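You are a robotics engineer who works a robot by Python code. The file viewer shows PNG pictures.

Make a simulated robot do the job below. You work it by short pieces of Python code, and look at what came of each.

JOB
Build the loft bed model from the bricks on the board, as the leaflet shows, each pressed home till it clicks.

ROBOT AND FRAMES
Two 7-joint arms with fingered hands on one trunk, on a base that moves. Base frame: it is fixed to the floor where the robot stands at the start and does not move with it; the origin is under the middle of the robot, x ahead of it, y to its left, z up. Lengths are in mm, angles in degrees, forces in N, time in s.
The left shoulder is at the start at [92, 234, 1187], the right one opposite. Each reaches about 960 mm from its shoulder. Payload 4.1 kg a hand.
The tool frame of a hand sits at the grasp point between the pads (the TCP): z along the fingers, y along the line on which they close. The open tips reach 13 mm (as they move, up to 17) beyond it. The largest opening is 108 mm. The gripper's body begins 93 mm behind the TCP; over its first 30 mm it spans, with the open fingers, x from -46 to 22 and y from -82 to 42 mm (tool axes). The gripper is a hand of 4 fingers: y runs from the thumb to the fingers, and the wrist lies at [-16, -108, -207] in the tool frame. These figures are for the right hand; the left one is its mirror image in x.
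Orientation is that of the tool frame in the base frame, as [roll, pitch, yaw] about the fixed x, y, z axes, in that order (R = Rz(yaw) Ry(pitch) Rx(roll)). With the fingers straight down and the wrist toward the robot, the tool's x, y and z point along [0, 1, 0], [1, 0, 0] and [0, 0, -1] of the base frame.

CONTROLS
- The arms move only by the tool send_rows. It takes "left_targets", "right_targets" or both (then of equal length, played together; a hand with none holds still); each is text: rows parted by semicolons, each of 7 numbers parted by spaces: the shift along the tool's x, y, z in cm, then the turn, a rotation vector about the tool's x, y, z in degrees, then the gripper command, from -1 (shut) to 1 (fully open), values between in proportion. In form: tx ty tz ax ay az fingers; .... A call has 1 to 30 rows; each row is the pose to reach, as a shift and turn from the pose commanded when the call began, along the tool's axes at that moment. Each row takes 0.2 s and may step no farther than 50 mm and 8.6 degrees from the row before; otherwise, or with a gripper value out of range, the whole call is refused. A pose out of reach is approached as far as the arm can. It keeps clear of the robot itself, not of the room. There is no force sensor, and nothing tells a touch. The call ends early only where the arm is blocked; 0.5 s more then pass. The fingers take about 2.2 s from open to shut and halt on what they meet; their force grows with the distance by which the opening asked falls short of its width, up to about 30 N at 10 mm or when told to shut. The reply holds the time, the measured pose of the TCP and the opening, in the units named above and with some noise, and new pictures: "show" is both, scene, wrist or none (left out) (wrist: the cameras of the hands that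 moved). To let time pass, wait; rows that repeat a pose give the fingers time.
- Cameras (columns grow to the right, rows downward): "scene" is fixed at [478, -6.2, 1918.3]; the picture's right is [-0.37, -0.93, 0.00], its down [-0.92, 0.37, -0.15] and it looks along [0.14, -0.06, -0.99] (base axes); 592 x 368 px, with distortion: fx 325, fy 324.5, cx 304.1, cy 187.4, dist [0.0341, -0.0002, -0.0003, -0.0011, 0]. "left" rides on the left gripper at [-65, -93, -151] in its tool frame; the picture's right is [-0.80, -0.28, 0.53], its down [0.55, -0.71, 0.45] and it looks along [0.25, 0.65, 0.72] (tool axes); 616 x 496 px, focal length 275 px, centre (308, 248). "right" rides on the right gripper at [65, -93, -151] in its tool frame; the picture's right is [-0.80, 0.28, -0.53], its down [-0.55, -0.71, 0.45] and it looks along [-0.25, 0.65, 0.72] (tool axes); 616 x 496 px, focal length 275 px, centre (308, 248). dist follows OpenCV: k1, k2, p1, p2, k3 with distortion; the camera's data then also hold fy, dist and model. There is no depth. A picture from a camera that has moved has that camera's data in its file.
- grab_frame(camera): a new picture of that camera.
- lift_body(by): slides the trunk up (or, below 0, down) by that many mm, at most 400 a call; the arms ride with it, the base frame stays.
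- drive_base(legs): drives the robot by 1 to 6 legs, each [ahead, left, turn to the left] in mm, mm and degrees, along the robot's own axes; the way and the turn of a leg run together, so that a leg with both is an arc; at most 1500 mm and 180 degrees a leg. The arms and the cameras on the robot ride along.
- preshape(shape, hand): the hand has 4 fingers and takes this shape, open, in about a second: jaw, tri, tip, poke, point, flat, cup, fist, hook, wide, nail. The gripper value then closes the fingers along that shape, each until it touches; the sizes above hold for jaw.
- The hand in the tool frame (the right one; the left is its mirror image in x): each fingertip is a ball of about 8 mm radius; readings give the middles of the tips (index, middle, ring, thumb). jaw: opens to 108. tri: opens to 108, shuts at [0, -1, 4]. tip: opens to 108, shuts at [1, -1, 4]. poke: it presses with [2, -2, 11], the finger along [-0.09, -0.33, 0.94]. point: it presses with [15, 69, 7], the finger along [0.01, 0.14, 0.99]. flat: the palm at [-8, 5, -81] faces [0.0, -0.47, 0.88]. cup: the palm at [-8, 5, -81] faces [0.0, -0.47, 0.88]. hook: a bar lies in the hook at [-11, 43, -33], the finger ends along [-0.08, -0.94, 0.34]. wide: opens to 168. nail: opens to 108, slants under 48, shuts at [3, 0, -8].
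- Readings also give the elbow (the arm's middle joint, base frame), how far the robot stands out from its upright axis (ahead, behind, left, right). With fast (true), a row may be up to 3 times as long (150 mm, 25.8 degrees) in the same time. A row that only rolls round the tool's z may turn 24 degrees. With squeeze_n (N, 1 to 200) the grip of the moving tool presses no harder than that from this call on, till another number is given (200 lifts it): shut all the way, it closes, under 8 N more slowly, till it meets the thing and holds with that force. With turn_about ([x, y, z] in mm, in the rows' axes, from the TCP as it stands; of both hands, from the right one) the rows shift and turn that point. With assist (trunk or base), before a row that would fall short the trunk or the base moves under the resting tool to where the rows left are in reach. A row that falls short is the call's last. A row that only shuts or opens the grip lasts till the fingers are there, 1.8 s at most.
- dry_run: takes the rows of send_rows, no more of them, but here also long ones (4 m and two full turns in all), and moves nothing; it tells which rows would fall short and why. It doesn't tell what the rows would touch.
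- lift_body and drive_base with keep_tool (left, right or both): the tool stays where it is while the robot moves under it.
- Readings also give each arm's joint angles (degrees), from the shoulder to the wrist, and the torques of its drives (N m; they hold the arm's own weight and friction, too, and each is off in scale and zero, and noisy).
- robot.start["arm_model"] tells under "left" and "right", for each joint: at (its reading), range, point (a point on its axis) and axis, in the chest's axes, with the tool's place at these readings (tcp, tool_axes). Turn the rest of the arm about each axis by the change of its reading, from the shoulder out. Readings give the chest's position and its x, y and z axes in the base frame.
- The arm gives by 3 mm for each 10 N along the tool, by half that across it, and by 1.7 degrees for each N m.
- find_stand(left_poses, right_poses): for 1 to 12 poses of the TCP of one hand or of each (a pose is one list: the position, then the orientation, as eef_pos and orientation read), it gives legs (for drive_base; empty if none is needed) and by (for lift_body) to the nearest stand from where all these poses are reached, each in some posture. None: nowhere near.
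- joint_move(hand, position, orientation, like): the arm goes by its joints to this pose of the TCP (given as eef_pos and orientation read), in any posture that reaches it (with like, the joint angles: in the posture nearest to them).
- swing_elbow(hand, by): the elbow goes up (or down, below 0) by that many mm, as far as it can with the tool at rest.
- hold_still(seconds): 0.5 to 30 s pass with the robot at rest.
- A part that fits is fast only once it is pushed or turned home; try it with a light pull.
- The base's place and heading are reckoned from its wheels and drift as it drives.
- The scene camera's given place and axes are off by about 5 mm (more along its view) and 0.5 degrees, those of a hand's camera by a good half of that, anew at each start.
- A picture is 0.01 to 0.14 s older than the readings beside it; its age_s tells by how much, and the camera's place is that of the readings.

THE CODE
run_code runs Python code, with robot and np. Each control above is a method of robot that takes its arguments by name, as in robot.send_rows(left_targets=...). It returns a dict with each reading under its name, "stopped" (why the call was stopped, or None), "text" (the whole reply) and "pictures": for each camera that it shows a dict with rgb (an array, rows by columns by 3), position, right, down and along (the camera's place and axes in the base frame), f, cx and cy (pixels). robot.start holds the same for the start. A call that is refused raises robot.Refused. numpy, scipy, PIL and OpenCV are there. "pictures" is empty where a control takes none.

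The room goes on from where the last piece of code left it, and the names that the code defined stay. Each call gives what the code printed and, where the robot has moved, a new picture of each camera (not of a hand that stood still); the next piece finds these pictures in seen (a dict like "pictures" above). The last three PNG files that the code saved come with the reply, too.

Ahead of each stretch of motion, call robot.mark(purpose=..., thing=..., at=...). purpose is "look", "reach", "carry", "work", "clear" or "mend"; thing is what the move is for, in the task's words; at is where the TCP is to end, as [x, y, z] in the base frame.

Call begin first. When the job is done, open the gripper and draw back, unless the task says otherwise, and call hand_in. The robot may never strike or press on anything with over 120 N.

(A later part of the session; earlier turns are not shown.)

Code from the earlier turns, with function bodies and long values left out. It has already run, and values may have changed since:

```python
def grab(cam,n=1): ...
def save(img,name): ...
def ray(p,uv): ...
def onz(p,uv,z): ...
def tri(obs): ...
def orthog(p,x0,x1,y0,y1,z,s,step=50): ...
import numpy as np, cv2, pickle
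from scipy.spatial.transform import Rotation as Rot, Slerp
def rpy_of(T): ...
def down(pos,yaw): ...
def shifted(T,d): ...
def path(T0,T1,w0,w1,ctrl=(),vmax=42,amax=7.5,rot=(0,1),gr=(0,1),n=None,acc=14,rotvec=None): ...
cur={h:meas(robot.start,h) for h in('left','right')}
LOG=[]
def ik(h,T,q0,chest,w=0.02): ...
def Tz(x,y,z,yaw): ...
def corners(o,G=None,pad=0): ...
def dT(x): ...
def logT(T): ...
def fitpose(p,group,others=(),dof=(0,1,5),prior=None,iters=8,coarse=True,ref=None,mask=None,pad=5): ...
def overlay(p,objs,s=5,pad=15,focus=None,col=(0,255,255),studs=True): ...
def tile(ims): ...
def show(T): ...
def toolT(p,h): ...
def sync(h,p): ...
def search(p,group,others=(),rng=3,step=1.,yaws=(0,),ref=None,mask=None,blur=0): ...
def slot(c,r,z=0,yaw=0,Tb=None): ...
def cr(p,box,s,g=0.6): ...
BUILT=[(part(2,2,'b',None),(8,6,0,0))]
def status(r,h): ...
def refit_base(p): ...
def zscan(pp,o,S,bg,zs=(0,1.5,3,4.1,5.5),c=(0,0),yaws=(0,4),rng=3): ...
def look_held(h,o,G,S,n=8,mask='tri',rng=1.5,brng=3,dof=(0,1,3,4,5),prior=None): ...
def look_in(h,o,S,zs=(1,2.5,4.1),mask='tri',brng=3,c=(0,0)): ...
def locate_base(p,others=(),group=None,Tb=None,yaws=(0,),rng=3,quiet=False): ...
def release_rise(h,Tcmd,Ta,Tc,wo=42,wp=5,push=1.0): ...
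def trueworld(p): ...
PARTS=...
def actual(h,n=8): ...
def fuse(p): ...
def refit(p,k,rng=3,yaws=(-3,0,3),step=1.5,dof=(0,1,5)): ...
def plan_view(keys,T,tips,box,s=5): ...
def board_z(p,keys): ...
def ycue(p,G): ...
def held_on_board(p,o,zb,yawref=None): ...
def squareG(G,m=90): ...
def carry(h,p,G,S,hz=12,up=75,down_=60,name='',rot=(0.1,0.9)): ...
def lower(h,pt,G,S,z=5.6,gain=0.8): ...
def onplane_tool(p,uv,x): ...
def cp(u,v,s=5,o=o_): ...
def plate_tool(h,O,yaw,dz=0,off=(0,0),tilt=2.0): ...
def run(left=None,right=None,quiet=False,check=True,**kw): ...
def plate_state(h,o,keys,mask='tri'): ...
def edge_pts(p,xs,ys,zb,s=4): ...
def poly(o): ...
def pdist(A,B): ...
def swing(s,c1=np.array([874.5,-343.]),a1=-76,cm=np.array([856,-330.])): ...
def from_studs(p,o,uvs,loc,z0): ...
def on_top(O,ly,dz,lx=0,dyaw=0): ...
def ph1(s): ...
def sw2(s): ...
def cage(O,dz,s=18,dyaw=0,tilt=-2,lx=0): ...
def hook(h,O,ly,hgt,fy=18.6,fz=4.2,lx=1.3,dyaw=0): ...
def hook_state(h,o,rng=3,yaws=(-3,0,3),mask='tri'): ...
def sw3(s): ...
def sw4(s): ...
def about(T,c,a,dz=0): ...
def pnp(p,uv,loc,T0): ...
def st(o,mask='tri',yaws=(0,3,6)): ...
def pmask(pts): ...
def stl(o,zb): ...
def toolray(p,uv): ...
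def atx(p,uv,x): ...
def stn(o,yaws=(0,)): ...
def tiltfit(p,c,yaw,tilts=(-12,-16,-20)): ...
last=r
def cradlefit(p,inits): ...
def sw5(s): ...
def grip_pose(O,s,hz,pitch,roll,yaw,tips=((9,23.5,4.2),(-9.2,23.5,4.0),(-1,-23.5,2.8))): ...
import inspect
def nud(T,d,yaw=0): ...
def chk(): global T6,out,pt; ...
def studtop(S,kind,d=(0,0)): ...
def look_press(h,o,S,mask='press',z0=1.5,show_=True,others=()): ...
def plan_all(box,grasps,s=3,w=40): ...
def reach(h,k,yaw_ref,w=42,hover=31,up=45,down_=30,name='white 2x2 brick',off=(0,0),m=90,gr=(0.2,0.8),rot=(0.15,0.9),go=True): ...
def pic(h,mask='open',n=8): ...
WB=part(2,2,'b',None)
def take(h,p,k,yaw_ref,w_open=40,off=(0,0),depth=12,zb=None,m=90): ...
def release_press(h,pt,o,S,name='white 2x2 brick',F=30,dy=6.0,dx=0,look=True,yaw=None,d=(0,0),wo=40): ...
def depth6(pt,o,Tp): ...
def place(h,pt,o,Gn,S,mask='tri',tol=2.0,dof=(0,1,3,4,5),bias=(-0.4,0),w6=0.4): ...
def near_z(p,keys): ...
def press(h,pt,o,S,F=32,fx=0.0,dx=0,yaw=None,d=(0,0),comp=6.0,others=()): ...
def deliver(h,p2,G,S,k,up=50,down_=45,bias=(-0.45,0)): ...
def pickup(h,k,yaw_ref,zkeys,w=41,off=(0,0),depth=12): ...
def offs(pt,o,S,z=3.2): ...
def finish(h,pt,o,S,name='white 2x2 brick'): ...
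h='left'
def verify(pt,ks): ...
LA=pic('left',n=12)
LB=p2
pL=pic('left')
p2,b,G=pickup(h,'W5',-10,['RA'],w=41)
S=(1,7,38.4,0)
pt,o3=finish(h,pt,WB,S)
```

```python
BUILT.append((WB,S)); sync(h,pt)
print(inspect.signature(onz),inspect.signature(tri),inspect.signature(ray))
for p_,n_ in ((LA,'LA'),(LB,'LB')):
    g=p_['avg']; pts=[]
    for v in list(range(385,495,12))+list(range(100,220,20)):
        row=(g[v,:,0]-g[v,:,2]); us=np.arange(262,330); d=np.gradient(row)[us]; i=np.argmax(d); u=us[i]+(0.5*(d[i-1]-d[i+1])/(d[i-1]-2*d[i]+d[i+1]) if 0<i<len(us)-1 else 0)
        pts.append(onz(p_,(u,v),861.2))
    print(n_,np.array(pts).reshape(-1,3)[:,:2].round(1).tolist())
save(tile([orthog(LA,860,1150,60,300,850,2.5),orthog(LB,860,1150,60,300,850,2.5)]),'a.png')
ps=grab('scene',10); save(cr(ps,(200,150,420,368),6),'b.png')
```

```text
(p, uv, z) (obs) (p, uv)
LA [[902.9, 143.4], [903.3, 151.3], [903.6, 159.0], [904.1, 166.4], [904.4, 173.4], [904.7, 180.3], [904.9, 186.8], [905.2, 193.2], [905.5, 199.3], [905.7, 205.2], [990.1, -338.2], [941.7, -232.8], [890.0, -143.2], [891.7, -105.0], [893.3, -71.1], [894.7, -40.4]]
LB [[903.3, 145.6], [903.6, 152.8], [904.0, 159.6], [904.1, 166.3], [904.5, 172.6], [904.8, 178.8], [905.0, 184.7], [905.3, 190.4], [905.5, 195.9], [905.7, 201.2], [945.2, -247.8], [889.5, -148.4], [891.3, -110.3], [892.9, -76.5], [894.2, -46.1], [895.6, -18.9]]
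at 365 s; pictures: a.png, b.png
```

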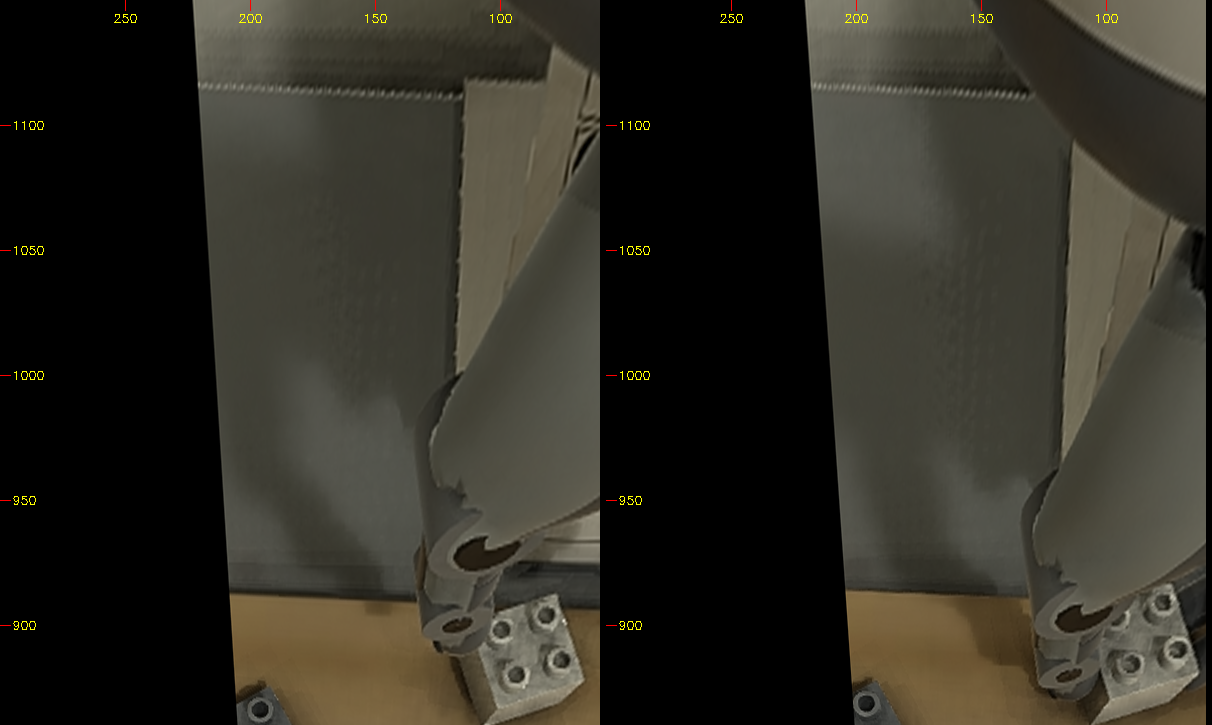

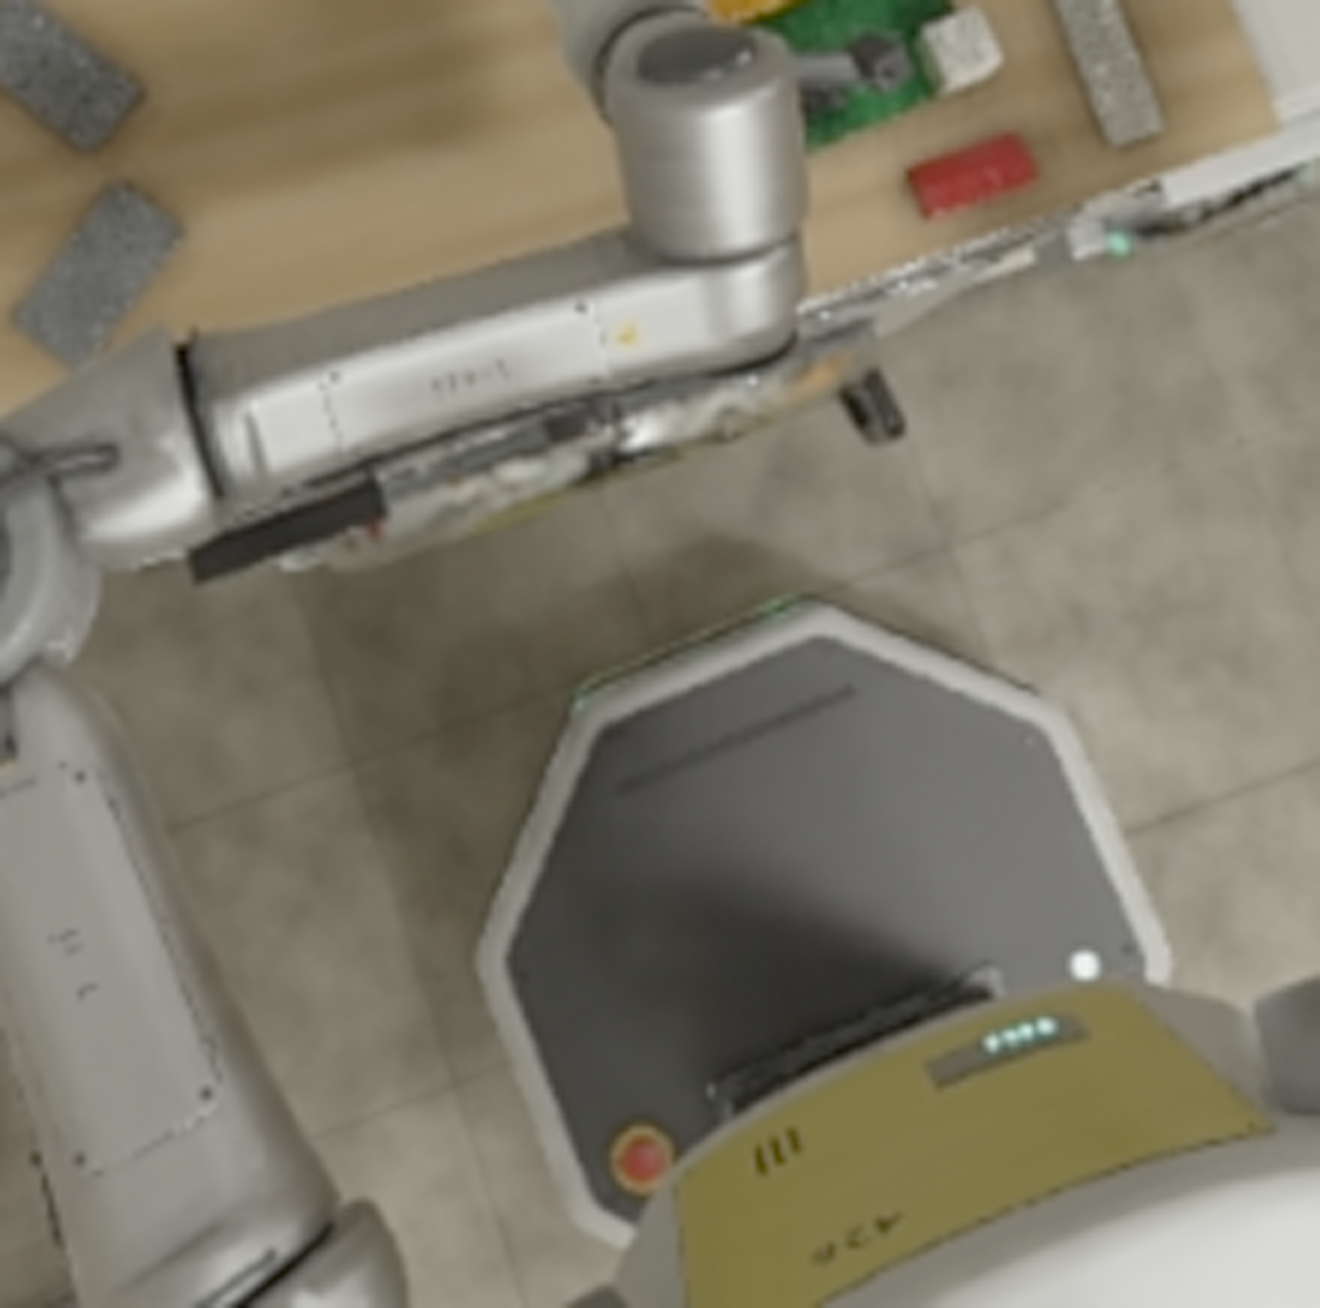

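```python
for name,uv in (('door bulge',(200+560/6,150+510/6)),('door bulge2',(200+350/6,150+570/6)),('handle',(200+885/6,150+443/6)),('base front L',(200+580/6,150+690/6)),('base front R',(200+810/6,150+595/6))):
    print(name,[(z,np.array(onz(ps,uv,z)).ravel()[:2].round(0).tolist()) for z in (150,250,350,500,650)])
def P6_(T): return list(T[:3,3].round(1))+list(np.round(rpy_of(T),1))
def tilt_about(T,axis,deg):
    U=T.copy(); U[:3,:3]=Rot.from_rotvec(np.radians(deg)*np.array(axis,float)).as_matrix()@T[:3,:3]; return U
Lg=tilt_about(down([926,213,866],-90),[0,1,0],5); Lp=down([677,-168,940],-88)
Rb=tilt_about(down([900,-370,868],-90),[0,1,0],3); Rr=down([570,-256,880],-92); Ra=down([800,-452,868],0)
print(robot.find_stand(left_poses=[P6_(Lg),P6_(shifted(Lg,[0,0,40])),P6_(Lp)])['text'][:400])
print(robot.find_stand(right_poses=[P6_(Rb),P6_(shifted(Rb,[0,0,40])),P6_(Rr),P6_(Ra)])['text'][:400])
print(robot.find_stand(left_poses=[P6_(Lg),P6_(shifted(Lg,[0,0,40])),P6_(Lp)],right_poses=[P6_(Rb),P6_(shifted(Rb,[0,0,40])),P6_(Rr),P6_(Ra)])['text'][:400])
save(orthog(ps,500,1150,-850,-300,850,1.8),'a.png')
```

```text
door bulge [(150, [515.0, 41.0]), (250, [513.0, 39.0]), (350, [511.0, 36.0]), (500, [508.0, 32.0]), (650, [505.0, 28.0])]
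door bulge2 [(150, [536.0, 234.0]), (250, [533.0, 221.0]), (350, [529.0, 207.0]), (500, [524.0, 187.0]), (650, [519.0, 166.0])]
handle [(150, [462.0, -253.0]), (250, [463.0, -239.0]), (350, [463.0, -225.0]), (500, [465.0, -204.0]), (650, [466.0, -183.0])]
base front L [(150, [362.0, 83.0]), (250, [369.0, 78.0]), (350, [375.0, 73.0]), (500, [385.0, 65.0]), (650, [395.0, 58.0])]
base front R [(150, [363.0, -138.0]), (250, [369.0, -130.0]), (350, [376.0, -123.0]), (500, [385.0, -112.0]), (650, [395.0, -101.0])]
legs: [[150.0, 300.0, 0.0], [0.0, 0.0, -30.0]]
by: 0.0
legs: [[75.0, 0.0, 0.0], [0.0, 0.0, 30.0]]
by: 0.0
legs: [[150.0, 300.0, 0.0]]
by: 0.0
at 365 s; pictures: scene, a.png
```

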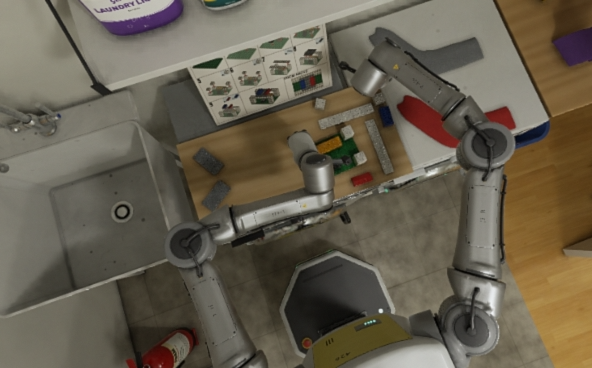

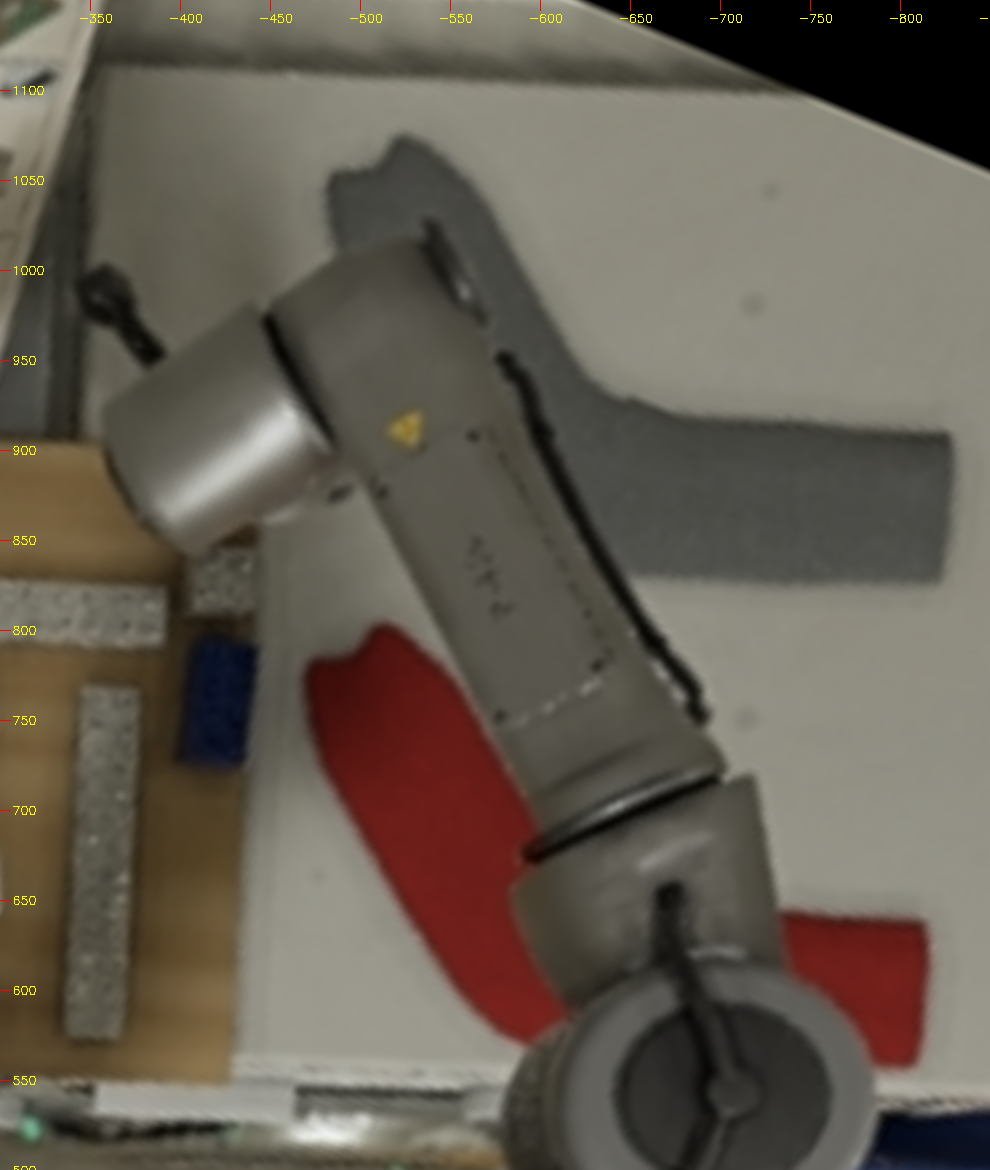

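```python
def chest_of(dx,dy,turn,dz=0):
    C=np.eye(4); C[:3,:3]=np.array(last['chest axes']).T; C[:3,3]=last['chest position']
    x,y,hd=last['robot x, y, heading']; B=Tz(x,y,0,hd)
    return Tz(0,0,dz,0)@B@Tz(dx,dy,0,turn)@np.linalg.inv(B)@C
def reach_err(h,T,C,seeds):
    best=min((ik(h,T,np.array(q,float),C) for q in seeds),key=lambda t:t[1]); return best
qL=[l[1]['left_joint angles'] for l in LOG if abs(l[1]['left_orientation'][2]-18)<2][-1]; qR=last['right_joint angles']; print(qL,qR)
qL0=last['left_joint angles']
for (dx,dy,tn,dz) in ((0,0,0,0),(50,0,0,0),(75,0,0,0),(95,0,0,0),(95,0,0,-60),(50,0,-10,0),(75,0,-8,0),(75,30,-5,0)):
    C=chest_of(dx,dy,tn,dz); out=[]
    for h_,T_,sd_ in (('left',Lg,[qL]),('left',tilt_about(down([926,213,866],-82),[0,1,0],5),[qL]),('left',Lp,[qL,qL0]),('right',Rb,[qR]),('right',Rr,[qR]),('right',Ra,[qR])):
        q,e=reach_err(h_,T_,C,sd_); out.append((round(e,1),round(q[3])))
    print((dx,dy,tn,dz),out)
```

```text
[75.5, 34.9, -65.4, 54.8, 107.1, -60.4, -46.0] [83.6, 52.2, -87.4, 58.3, -115.3, 79.6, -86.4]
(0, 0, 0, 0) [(np.float64(66.6), 21), (np.float64(55.1), 21), (np.float64(0.0), 93), (np.float64(17.4), 6), (np.float64(0.0), 107), (np.float64(0.0), 72)]
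(50, 0, 0, 0) [(np.float64(28.7), 21), (np.float64(17.2), 21), (np.float64(0.0), 104), (np.float64(0.0), 31), (np.float64(0.0), 116), (np.float64(0.0), 84)]
(75, 0, 0, 0) [(np.float64(9.8), 21), (np.float64(0.1), 28), (np.float64(0.0), 109), (np.float64(0.0), 43), (np.float64(0.0), 120), (np.float64(0.0), 89)]
(95, 0, 0, 0) [(np.float64(0.0), 35), (np.float64(0.0), 47), (np.float64(0.0), 112), (np.float64(0.0), 51), (np.float64(0.0), 124), (np.float64(0.0), 93)]
(95, 0, 0, -60) [(np.float64(0.0), 42), (np.float64(0.0), 52), (np.float64(0.0), 113), (np.float64(0.0), 54), (np.float64(0.0), 126), (np.float64(0.0), 95)]
(50, 0, -10, 0) [(np.float64(1.6), 21), (np.float64(0.0), 40), (np.float64(0.0), 114), (np.float64(11.2), 7), (np.float64(0.0), 108), (np.float64(0.1), 75)]
(75, 0, -8, 0) [(np.float64(0.0), 43), (np.float64(0.0), 52), (np.float64(0.0), 116), (np.float64(0.0), 26), (np.float64(0.0), 114), (np.float64(0.0), 83)]
(75, 30, -5, 0) [(np.float64(0.0), 38), (np.float64(0.0), 49), (np.float64(0.0), 110), (np.float64(0.0), 33), (np.float64(0.0), 118), (np.float64(0.0), 82)]
at 365 s; pictures: none, as the robot has not moved
```

```python
T=cur['left']; Tpk=down([663,213,945],31)
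robot.mark(purpose='clear',thing='white 2x2 brick',at=list(Tpk[:3,3]))
r=run(left=path(T,Tpk,5,5,ctrl=[T[:3,3]+[0,0,22],T[:3,3]+[0,30,30]],rot=(0.15,0.9),acc=12))
LD=pic('left','press'); refit(LD,'G1'); refit(LD,'G2')
h='right'
pR=pic(h); refit(pR,'W9',rng=3)
save(overlay(pR,[PARTS['W9']],s=5,pad=25),'b.png')
p2,b,G=pickup(h,'W9',-65,['RA','Blue'],w=40,off=(-1,0))
```

```text
left t 369.0 [664.5, 213.5, 945.0] [179.9, 0.0, 120.8] m-cmd [1.5 0.5 0. ] [ 0.1 -0.1 -0.2] m-raw [-0.  -0.7  1.6] chest z 1171.5 w 4.1 tips [[-9.3, 10.0, 5.8], [9.0, 10.8, 4.9], [-0.9, -11.2, 2.4]] 
G1  loose [814.84 188.58 862.     0.     0.    28.84] 0.76 [0.03 0.02 0.04]
G2  loose [696.8  203.65 862.     0.     0.   -57.59] 0.74 [0.02 0.02 0.03]
W9  loose [ 843.16 -411.79  860.9     0.      0.     25.18] 0.73 [0.04 0.04 0.17]
W9  loose [ 843.17 -411.77  860.9     0.      0.     25.09] 0.74 [0.04 0.04 0.17]
right t 371.5 [845.5, -410.2, 875.6] [179.6, 0.1, 24.9] m-cmd [ 1.4  1.1 -1.3] [-0.4 -0.1 -0.2] m-raw [-0.4  1.1 -0.4] chest z 1171.5 w 28.0 tips [[9.7, 22.1, 3.8], [-10.3, 22.5, 4.3], [-1.6, -21.0, 3.7]] 
  loose [ 786.96 -297.22  862.      0.      0.     -3.09] 0.87 [0.03 0.01 0.03]
   z from RA 861.93 0.87
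  loose [ 733.23 -419.82  862.      0.      0.     -6.91] 0.87 [0.02 0.02 0.05]
   z from Blue 861.07 0.88
  loose [ 843.52 -410.71  861.5     0.      0.     24.83] 0.71 [0.04 0.05 0.19]
  loose [ 843.55 -410.66  861.55    0.      0.     24.86] 0.71 [0.1  0.17 0.26 0.2 ]
in tool [  -1.49    0.35   14.21 -179.64    0.13    0.07] ycue -0.23
at 371 s; pictures: scene, right, left, b.png, a.png
```

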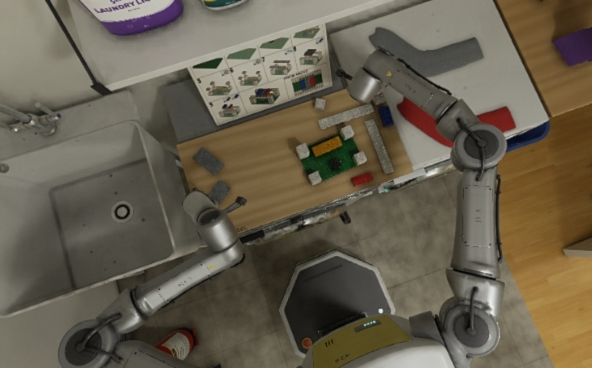

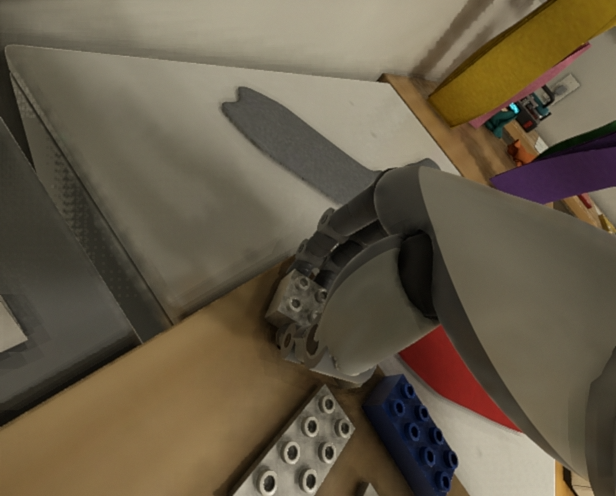

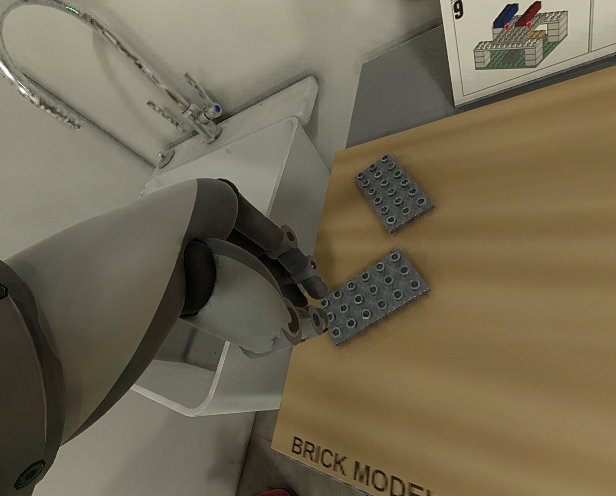

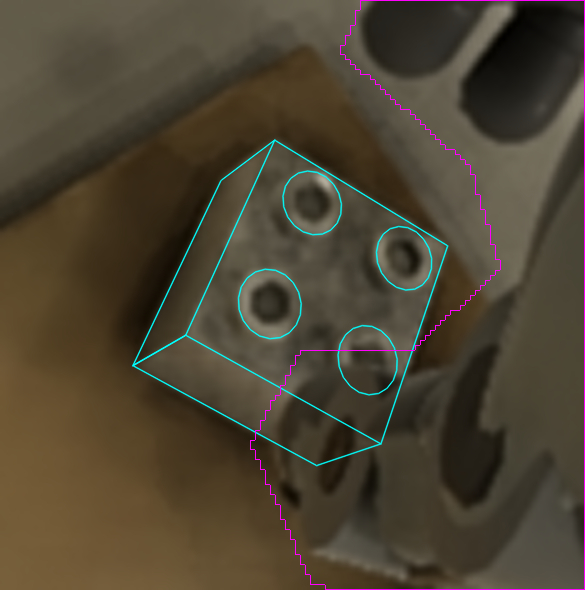

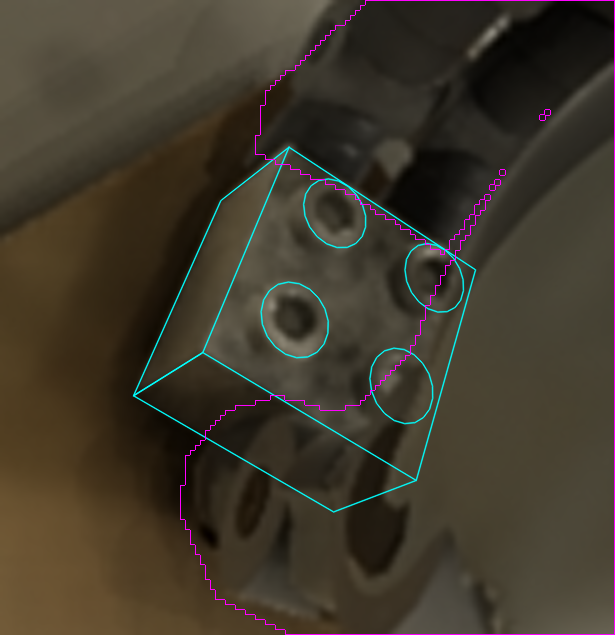

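```python
S=(11,7,38.4,0)
pt,Tp,Gm,out=deliver(h,p2,G,S,'W9',up=85,down_=35)
verify(pt,[12])
```

```text
right t 374.8 [728.1, -268.3, 932.2] [179.5, -0.1, 92.1] m-cmd [0.1 1.3 0.6] [ 0.2 -0.1 -0.2] m-raw [-1.6  2.   0.7] chest z 1170.4 w 27.7 tips [[9.9, 21.0, 4.2], [-10.0, 20.9, 4.5], [-1.6, -21.0, 3.7]] 
base [ 675.78 -194.05  862.12    0.05    0.3     2.16] 0.787
tool [ 726.86 -268.92  932.49  179.23    0.07   92.06] tool-cmd [-1.12  0.65  0.89]
part 0.67 in tool [  -1.14   -0.01   14.2  -179.16   -1.64   89.73] ycue 0.31
ERR [ 0.4   2.09 12.89  0.76  0.87  0.16]  with old G [ 0.76  1.74 12.9   0.06 -0.41 -0.17]
  6dof in tool [  -0.85   -0.63   13.14 -179.33   -1.69   89.94] 0.659 ycue -0.33
[[9.9, 21.0, 4.2], [-10.0, 20.9, 4.5], [-1.6, -21.0, 3.7]]
right t 375.9 [726.2, -271.1, 924.9] [179.0, 0.8, 92.0] m-cmd [-0.2 -0.6 -0.9] [0.  0.6 0.1] m-raw [-3.   0.7  0.1] chest z 1170.4 w 27.7 tips [[9.9, 21.0, 4.2], [-10.0, 20.9, 4.5], [-1.6, -21.0, 3.7]] 
base [ 675.84 -194.31  862.24    0.13    0.32    2.11] 0.795
tool [ 726.29 -270.63  924.52  178.64    0.95   91.99] tool-cmd [-0.13 -0.17 -1.26]
part 0.74 in tool [  -1.32   -0.04   14.2  -179.59   -1.27   90.06] ycue 0.21
ERR [-0.11  0.32  4.95 -0.54 -0.09 -0.18]  with old G [-0.07  0.5   4.94 -0.12  0.29  0.15]
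  6dof in tool [  -1.4     0.11   14.48 -179.57   -1.3    90.01] 0.741 ycue 0.37
right t 377.2 [726.4, -270.8, 922.8] [178.6, 0.3, 92.1] m-cmd [0.4 0.2 2.6] [ 0.3 -0.   0. ] m-raw [-2.4  1.4  2.3] chest z 1170.4 w 27.9 tips [[9.9, 21.0, 4.2], [-10.0, 20.9, 4.5], [-1.6, -21.0, 3.7]] 
force [ 0.2  1.  -3.7]
base [ 675.34 -194.18  861.97    0.08    0.27    2.  ] 0.791
tool [ 725.72 -270.57  922.67  178.43    0.46   92.11]
   [ 1.59 -0.56  1.   -0.5  -0.36  0.7 ] 0.689 in tool [-2.3  1.4 16.3] ycue 1.73
   [ 0.68 -0.05  2.5  -0.47 -0.47  0.5 ] 0.704 in tool [-1.8  0.6 14.8] ycue 0.81
   [-0.13  0.38  4.1  -0.75 -0.89  0.44] 0.695 in tool [-1.4 -0.2 13.2] ycue -0.05
(1, 7, 38.4, 0)  seat (2,) [ 0.    0.   -0.04  0.    0.   -0.  ] 0.894 [0.01]
  seat (2, 3, 4) [ 0.    0.    0.16  0.58 -0.27 -0.  ] 0.902 [0.02 0.05 0.05]
at 377 s; pictures: scene, right, b.png, a.png
```

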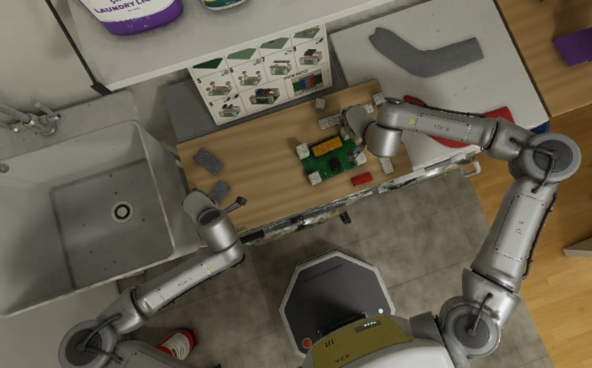

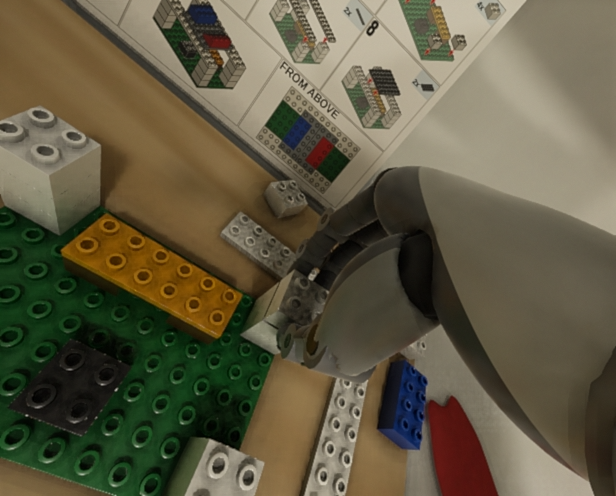

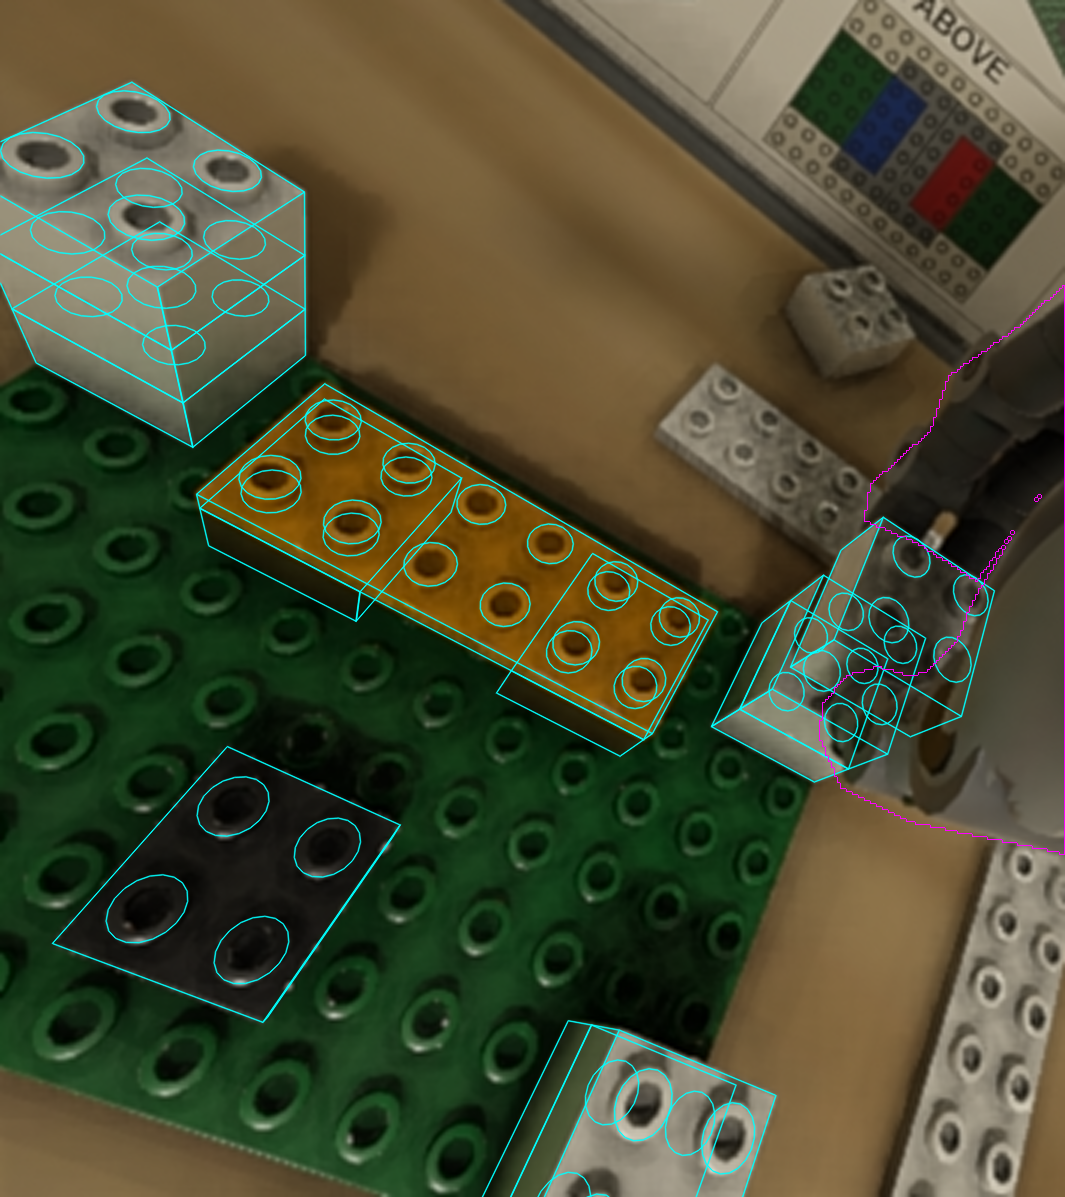

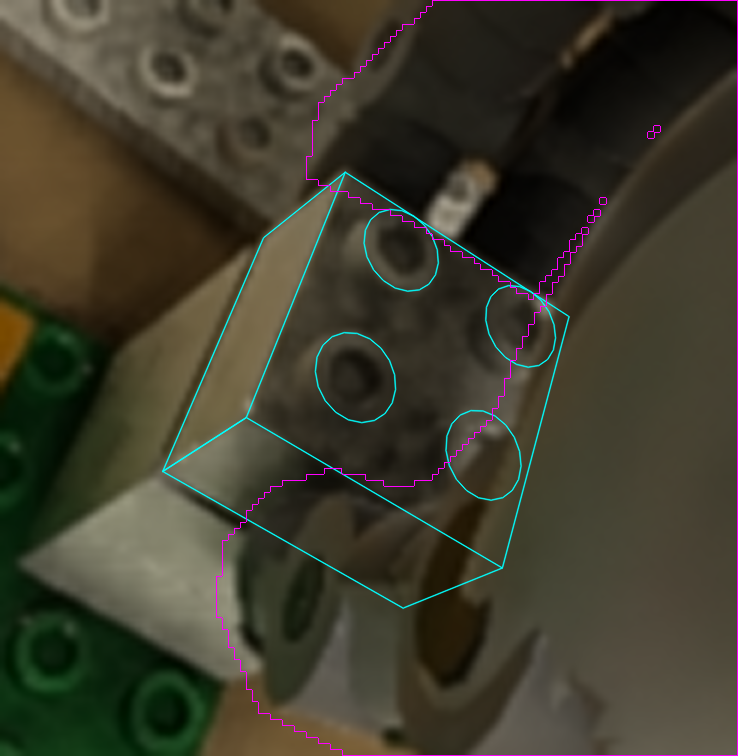

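```python
pt,o3=finish(h,pt,WB,S)
if o3 is not None and logT(np.linalg.inv(slot(*S))@o3[0])[2]<1.0:
    BUILT.append((WB,S)); sync(h,pt)
    PARTS['W10']['T']=Tz(800.5,-421,861.5,-2)
    r=reach('right','W10',-92,w=39,up=18,down_=40,gr=(0.3,0.85),off=(-3,0))
    pR=pic('right'); refit(pR,'W10',rng=4); refit(pR,'RA',yaws=(-1,0,1)); refit(pR,'Blue')
    save(overlay(pR,[PARTS['W10'],PARTS['RA'],PARTS['Blue']],s=4,pad=15),'b.png')
```

```text
right t 381.1 [719.9, -273.9, 947.6] [-179.8, 0.2, 92.0] m-cmd [ 1.8 -1.2 -1.1] [-0.2  0.2  0. ] m-raw [-1.6  0.4 -0.5] chest z 1170.4 w 4.6 tips [[8.7, 10.3, 4.7], [-9.5, 9.9, 4.1], [1.9, -10.1, 2.8]] 
base [ 676.21 -195.08  861.65   -0.01    0.2     2.  ] 0.799
tool [ 719.25 -273.72  948.58 -179.96    0.2    92.04] tips [[8.7, 10.3, 4.7], [-9.5, 9.9, 4.1], [1.9, -10.1, 2.8]]
  seat (2,) [0.  0.  3.3 0.  0.  0. ] 0.702 [0.11]
  seat (2, 3, 4) [ 0.    0.    3.44 -0.58 -0.09  0.  ] 0.707 [0.23 0.31 0.33]
  seat (0, 1, 2, 3, 4, 5) [ 0.17  0.04  3.14 -0.26 -0.12  0.25] 0.707 [0.21 0.17 0.43 0.48 0.38 0.3 ]
  at z 3.3 [ 0.1   0.06  3.3  -0.31 -0.16  0.22] 0.708
right t 383.8 [710.8, -273.5, 946.1] [-179.7, 0.0, 92.0] m-cmd [-0.3  0.4 -0.6] [ 0.   0.3 -0. ] m-raw [-2.5  1.  -0.2] chest z 1170.3 w 4.7 tips [[8.9, 11.3, 3.6], [-8.7, 10.8, 5.3], [1.3, -11.4, 3.3]] 
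base [ 674.88 -194.33  862.     -0.03    0.17    1.49] 0.804
tool [ 710.33 -273.91  946.39 -179.85   -0.06   91.96] tips [[8.9, 11.3, 3.6], [-8.7, 10.8, 5.3], [1.3, -11.4, 3.3]]
  seat (2,) [0.   0.   0.45 0.   0.   0.  ] 0.69 [0.11]
  seat (2, 3, 4) [ 0.    0.   -1.41  0.87  2.05 -0.  ] 0.693 [0.41 0.35 0.52]
  seat (0, 1, 2, 3, 4, 5) [0.06 0.59 0.03 1.44 0.2  0.1 ] 0.726 [0.29 0.17 0.45 0.49 0.52 0.32]
right t 387.9 [805.0, -421.0, 909.4] [-179.9, 0.0, -2.0] m-cmd [1.5 0.1 0.9] [ 0.1 -0.  -0. ] m-raw [-1.5  0.5  1.5] chest z 1167.1 w 37.6 tips [[8.7, 26.2, 4.1], [-9.5, 27.1, 4.2], [-1.9, -27.3, 3.6]] 
W10  loose [ 799.56 -420.55  861.5     0.      0.     -2.11] 0.72 [0.04 0.05 0.19]
RA  loose [ 787.62 -297.4   862.      0.      0.     -3.08] 0.86 [0.03 0.01 0.03]
Blue  loose [ 734.35 -419.78  862.      0.      0.     -6.16] 0.86 [0.12 0.26 0.58]
at 388 s; pictures: scene, right, a.png, b.png
```

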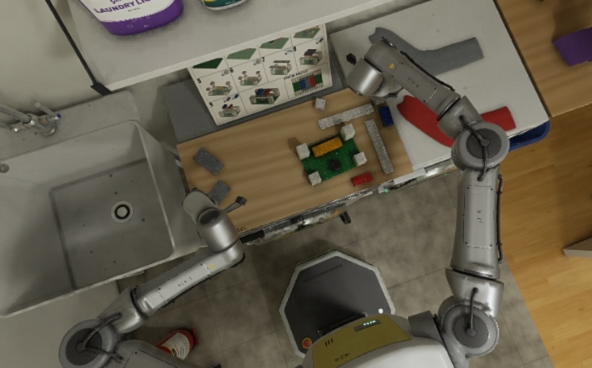

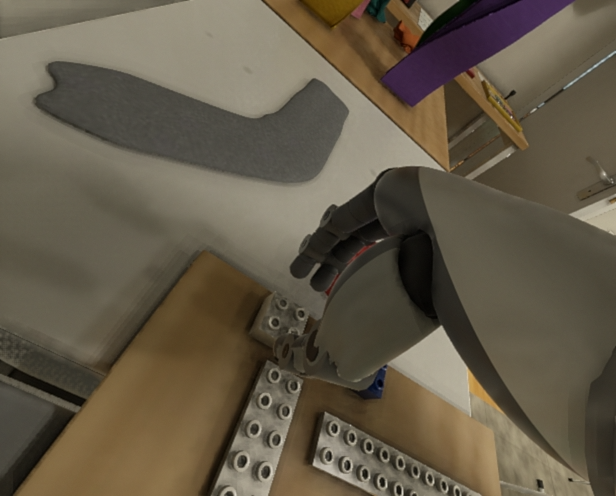

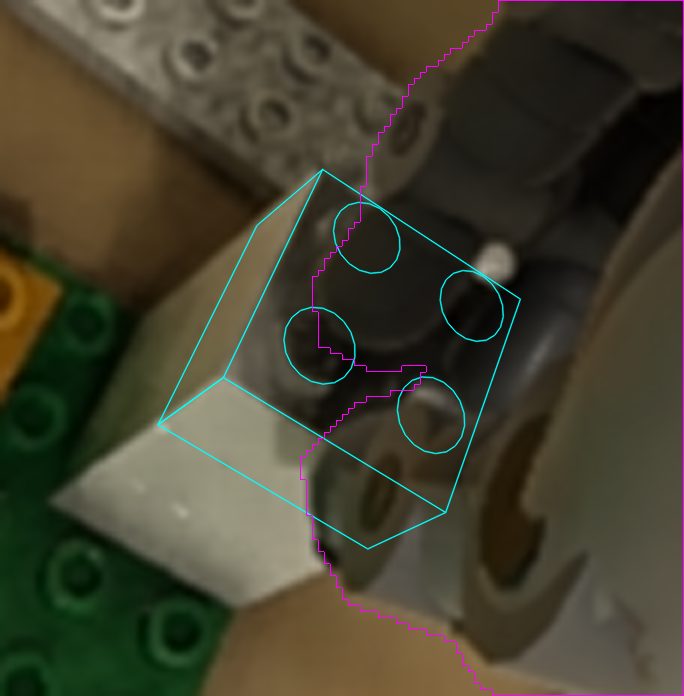

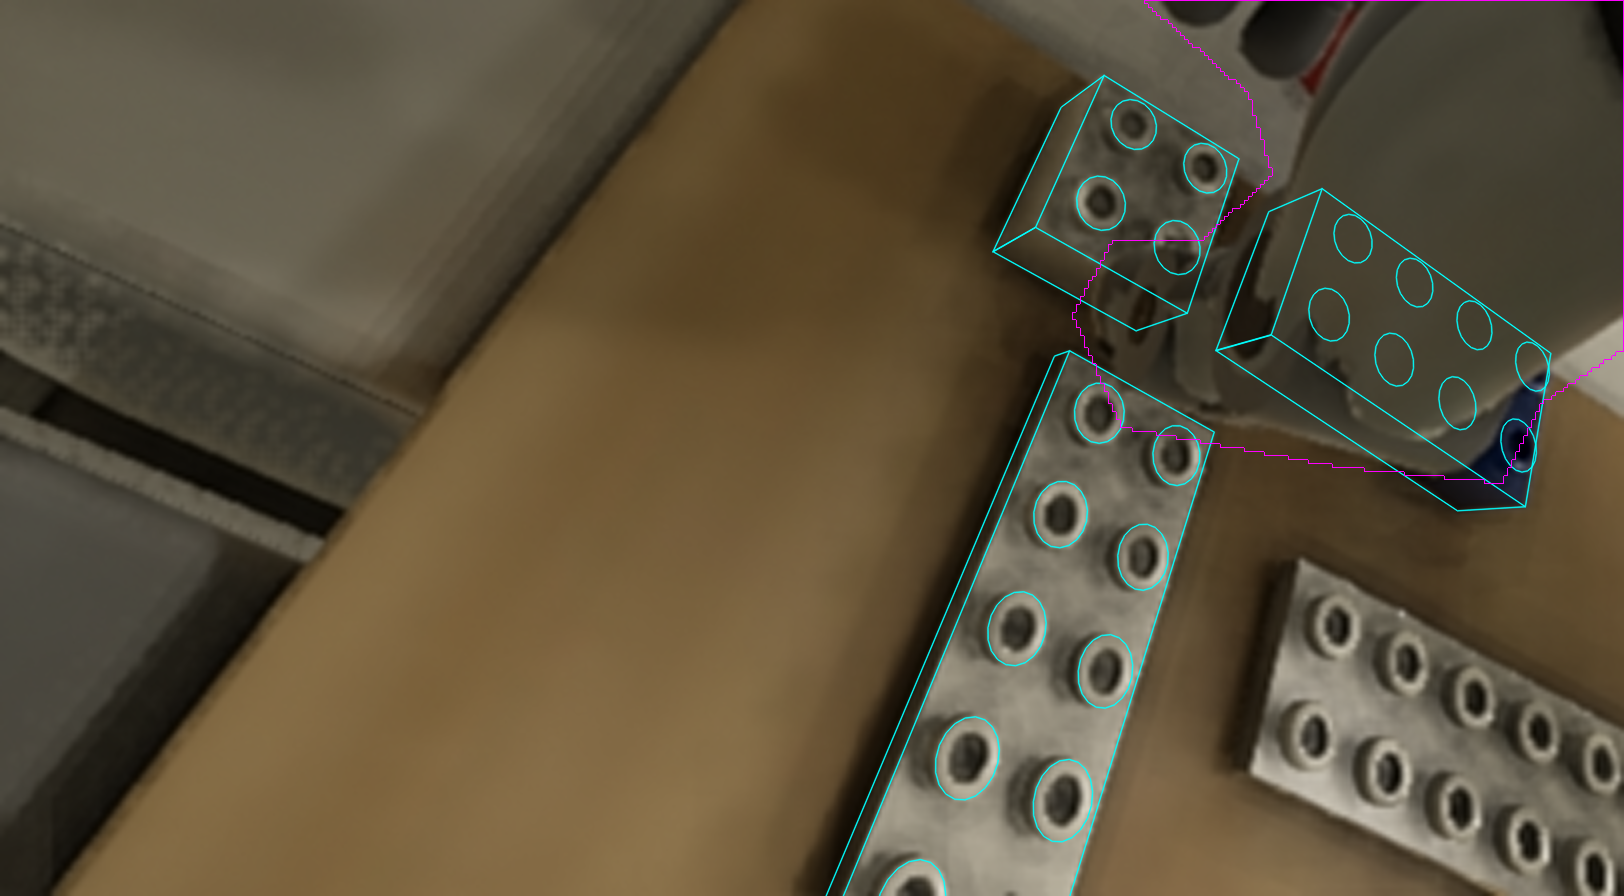

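```python
RC1=pR
p2,b,G=pickup(h,'W10',-92,['RA','RB'],w=37,off=(-3.5,-0.5),depth=13.5)
RC2=p2
```

```text
W10  loose [ 799.57 -420.54  861.5     0.      0.     -2.15] 0.72 [0.04 0.05 0.19]
right t 390.3 [803.1, -418.9, 879.1] [-179.8, 0.0, -2.0] m-cmd [0.1 2.3 0.1] [ 0.2 -0.   0.1] m-raw [-1.4  2.5  1.8] chest z 1165.9 w 26.0 tips [[10.3, 19.4, 3.7], [-8.8, 19.6, 4.3], [-1.1, -23.8, 2.9]] 
  loose [ 787.03 -295.84  862.      0.      0.     -3.02] 0.83 [0.03 0.01 0.03]
   z from RA 861.66 0.83
  loose [ 648.44 -357.39  862.      0.      0.     -2.89] 0.85 [0.02 0.02 0.02]
   z from RB 861.07 0.86
  loose [ 798.59 -418.44  861.36    0.      0.     -0.94] 0.49 [0.08 0.09 0.4 ]
  loose [ 799.19 -417.61  862.69    0.      0.     -1.65] 0.49 [0.18 0.29 0.48 0.39]
in tool [ -4.6    0.14  18.47 179.73   0.    -1.07] ycue 2.22
at 390 s; pictures: scene, right, a.png
```

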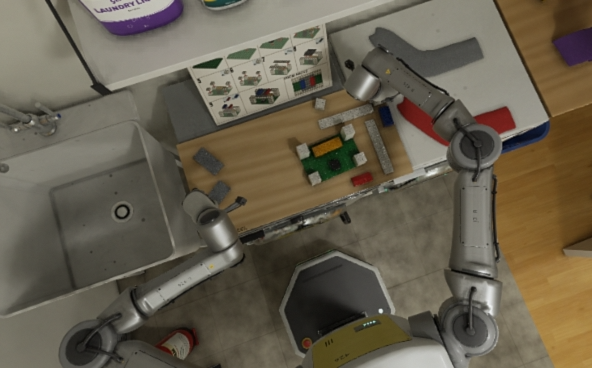

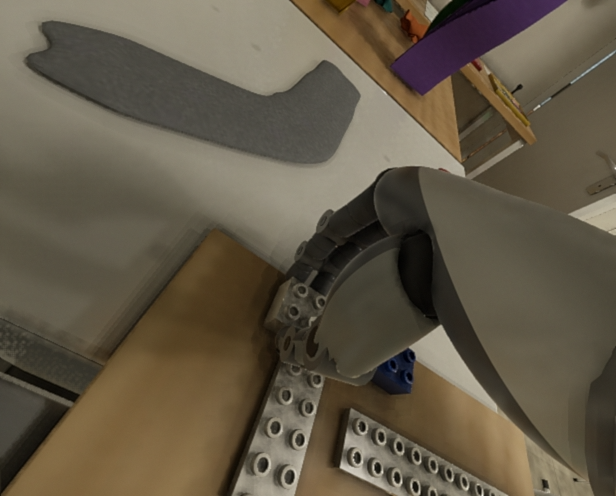

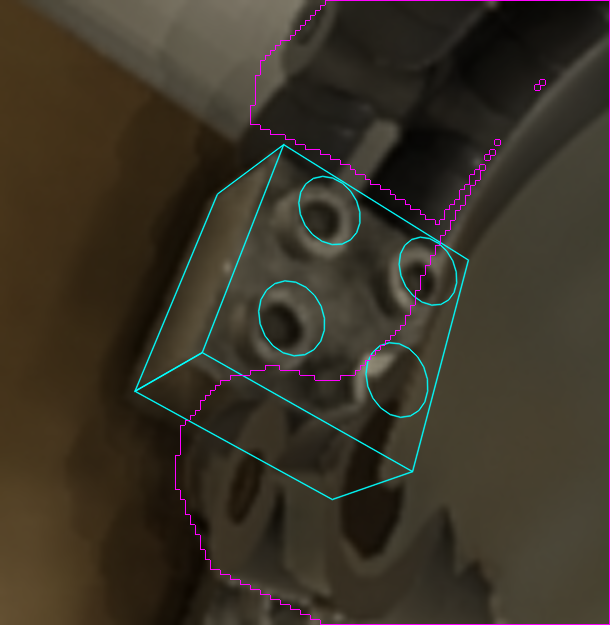

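```python
Tt=toolT(p2,h); best=None
for ang in (0,-4,-8):
    T0=b['T']@dT([0,0,1,ang,0,0])
    T0=search(p2,[dict(WB,T=T0)],[],rng=2,step=1)
    T6,I,e=fitpose(p2,[dict(WB,T=T0)],[],dof=(0,1,3,4,5),coarse=False,iters=12); G6=np.linalg.inv(Tt)@T6
    print(show(T6),show(G6),round(e,3),ycue(p2,G6),corners(dict(WB,T=T6))[::2,2].round(1))
    if best is None or e>best[0]: best=(e,T6,G6)
save(overlay(p2,[dict(WB,T=best[1])],s=7,pad=25),'a.png')
```

```text
[ 799.72 -415.37  862.36    1.2     0.48   -1.85] [  -3.58   -2.97   17.49 -179.07   -0.47   -0.16] 0.757 -0.6 [862.2 862.8 861.9 862.6]
[ 799.65 -415.63  862.17    0.84    0.42   -1.73] [  -3.64   -2.71   17.68 -179.43   -0.42   -0.28] 0.761 -0.42 [862.1 862.5 861.8 862.3]
[ 799.66 -415.72  861.98    0.86    0.18   -1.7 ] [  -3.63   -2.63   17.87 -179.41   -0.18   -0.3 ] 0.761 -0.33 [861.8 862.3 861.7 862.2]
at 390 s; pictures: a.png
```

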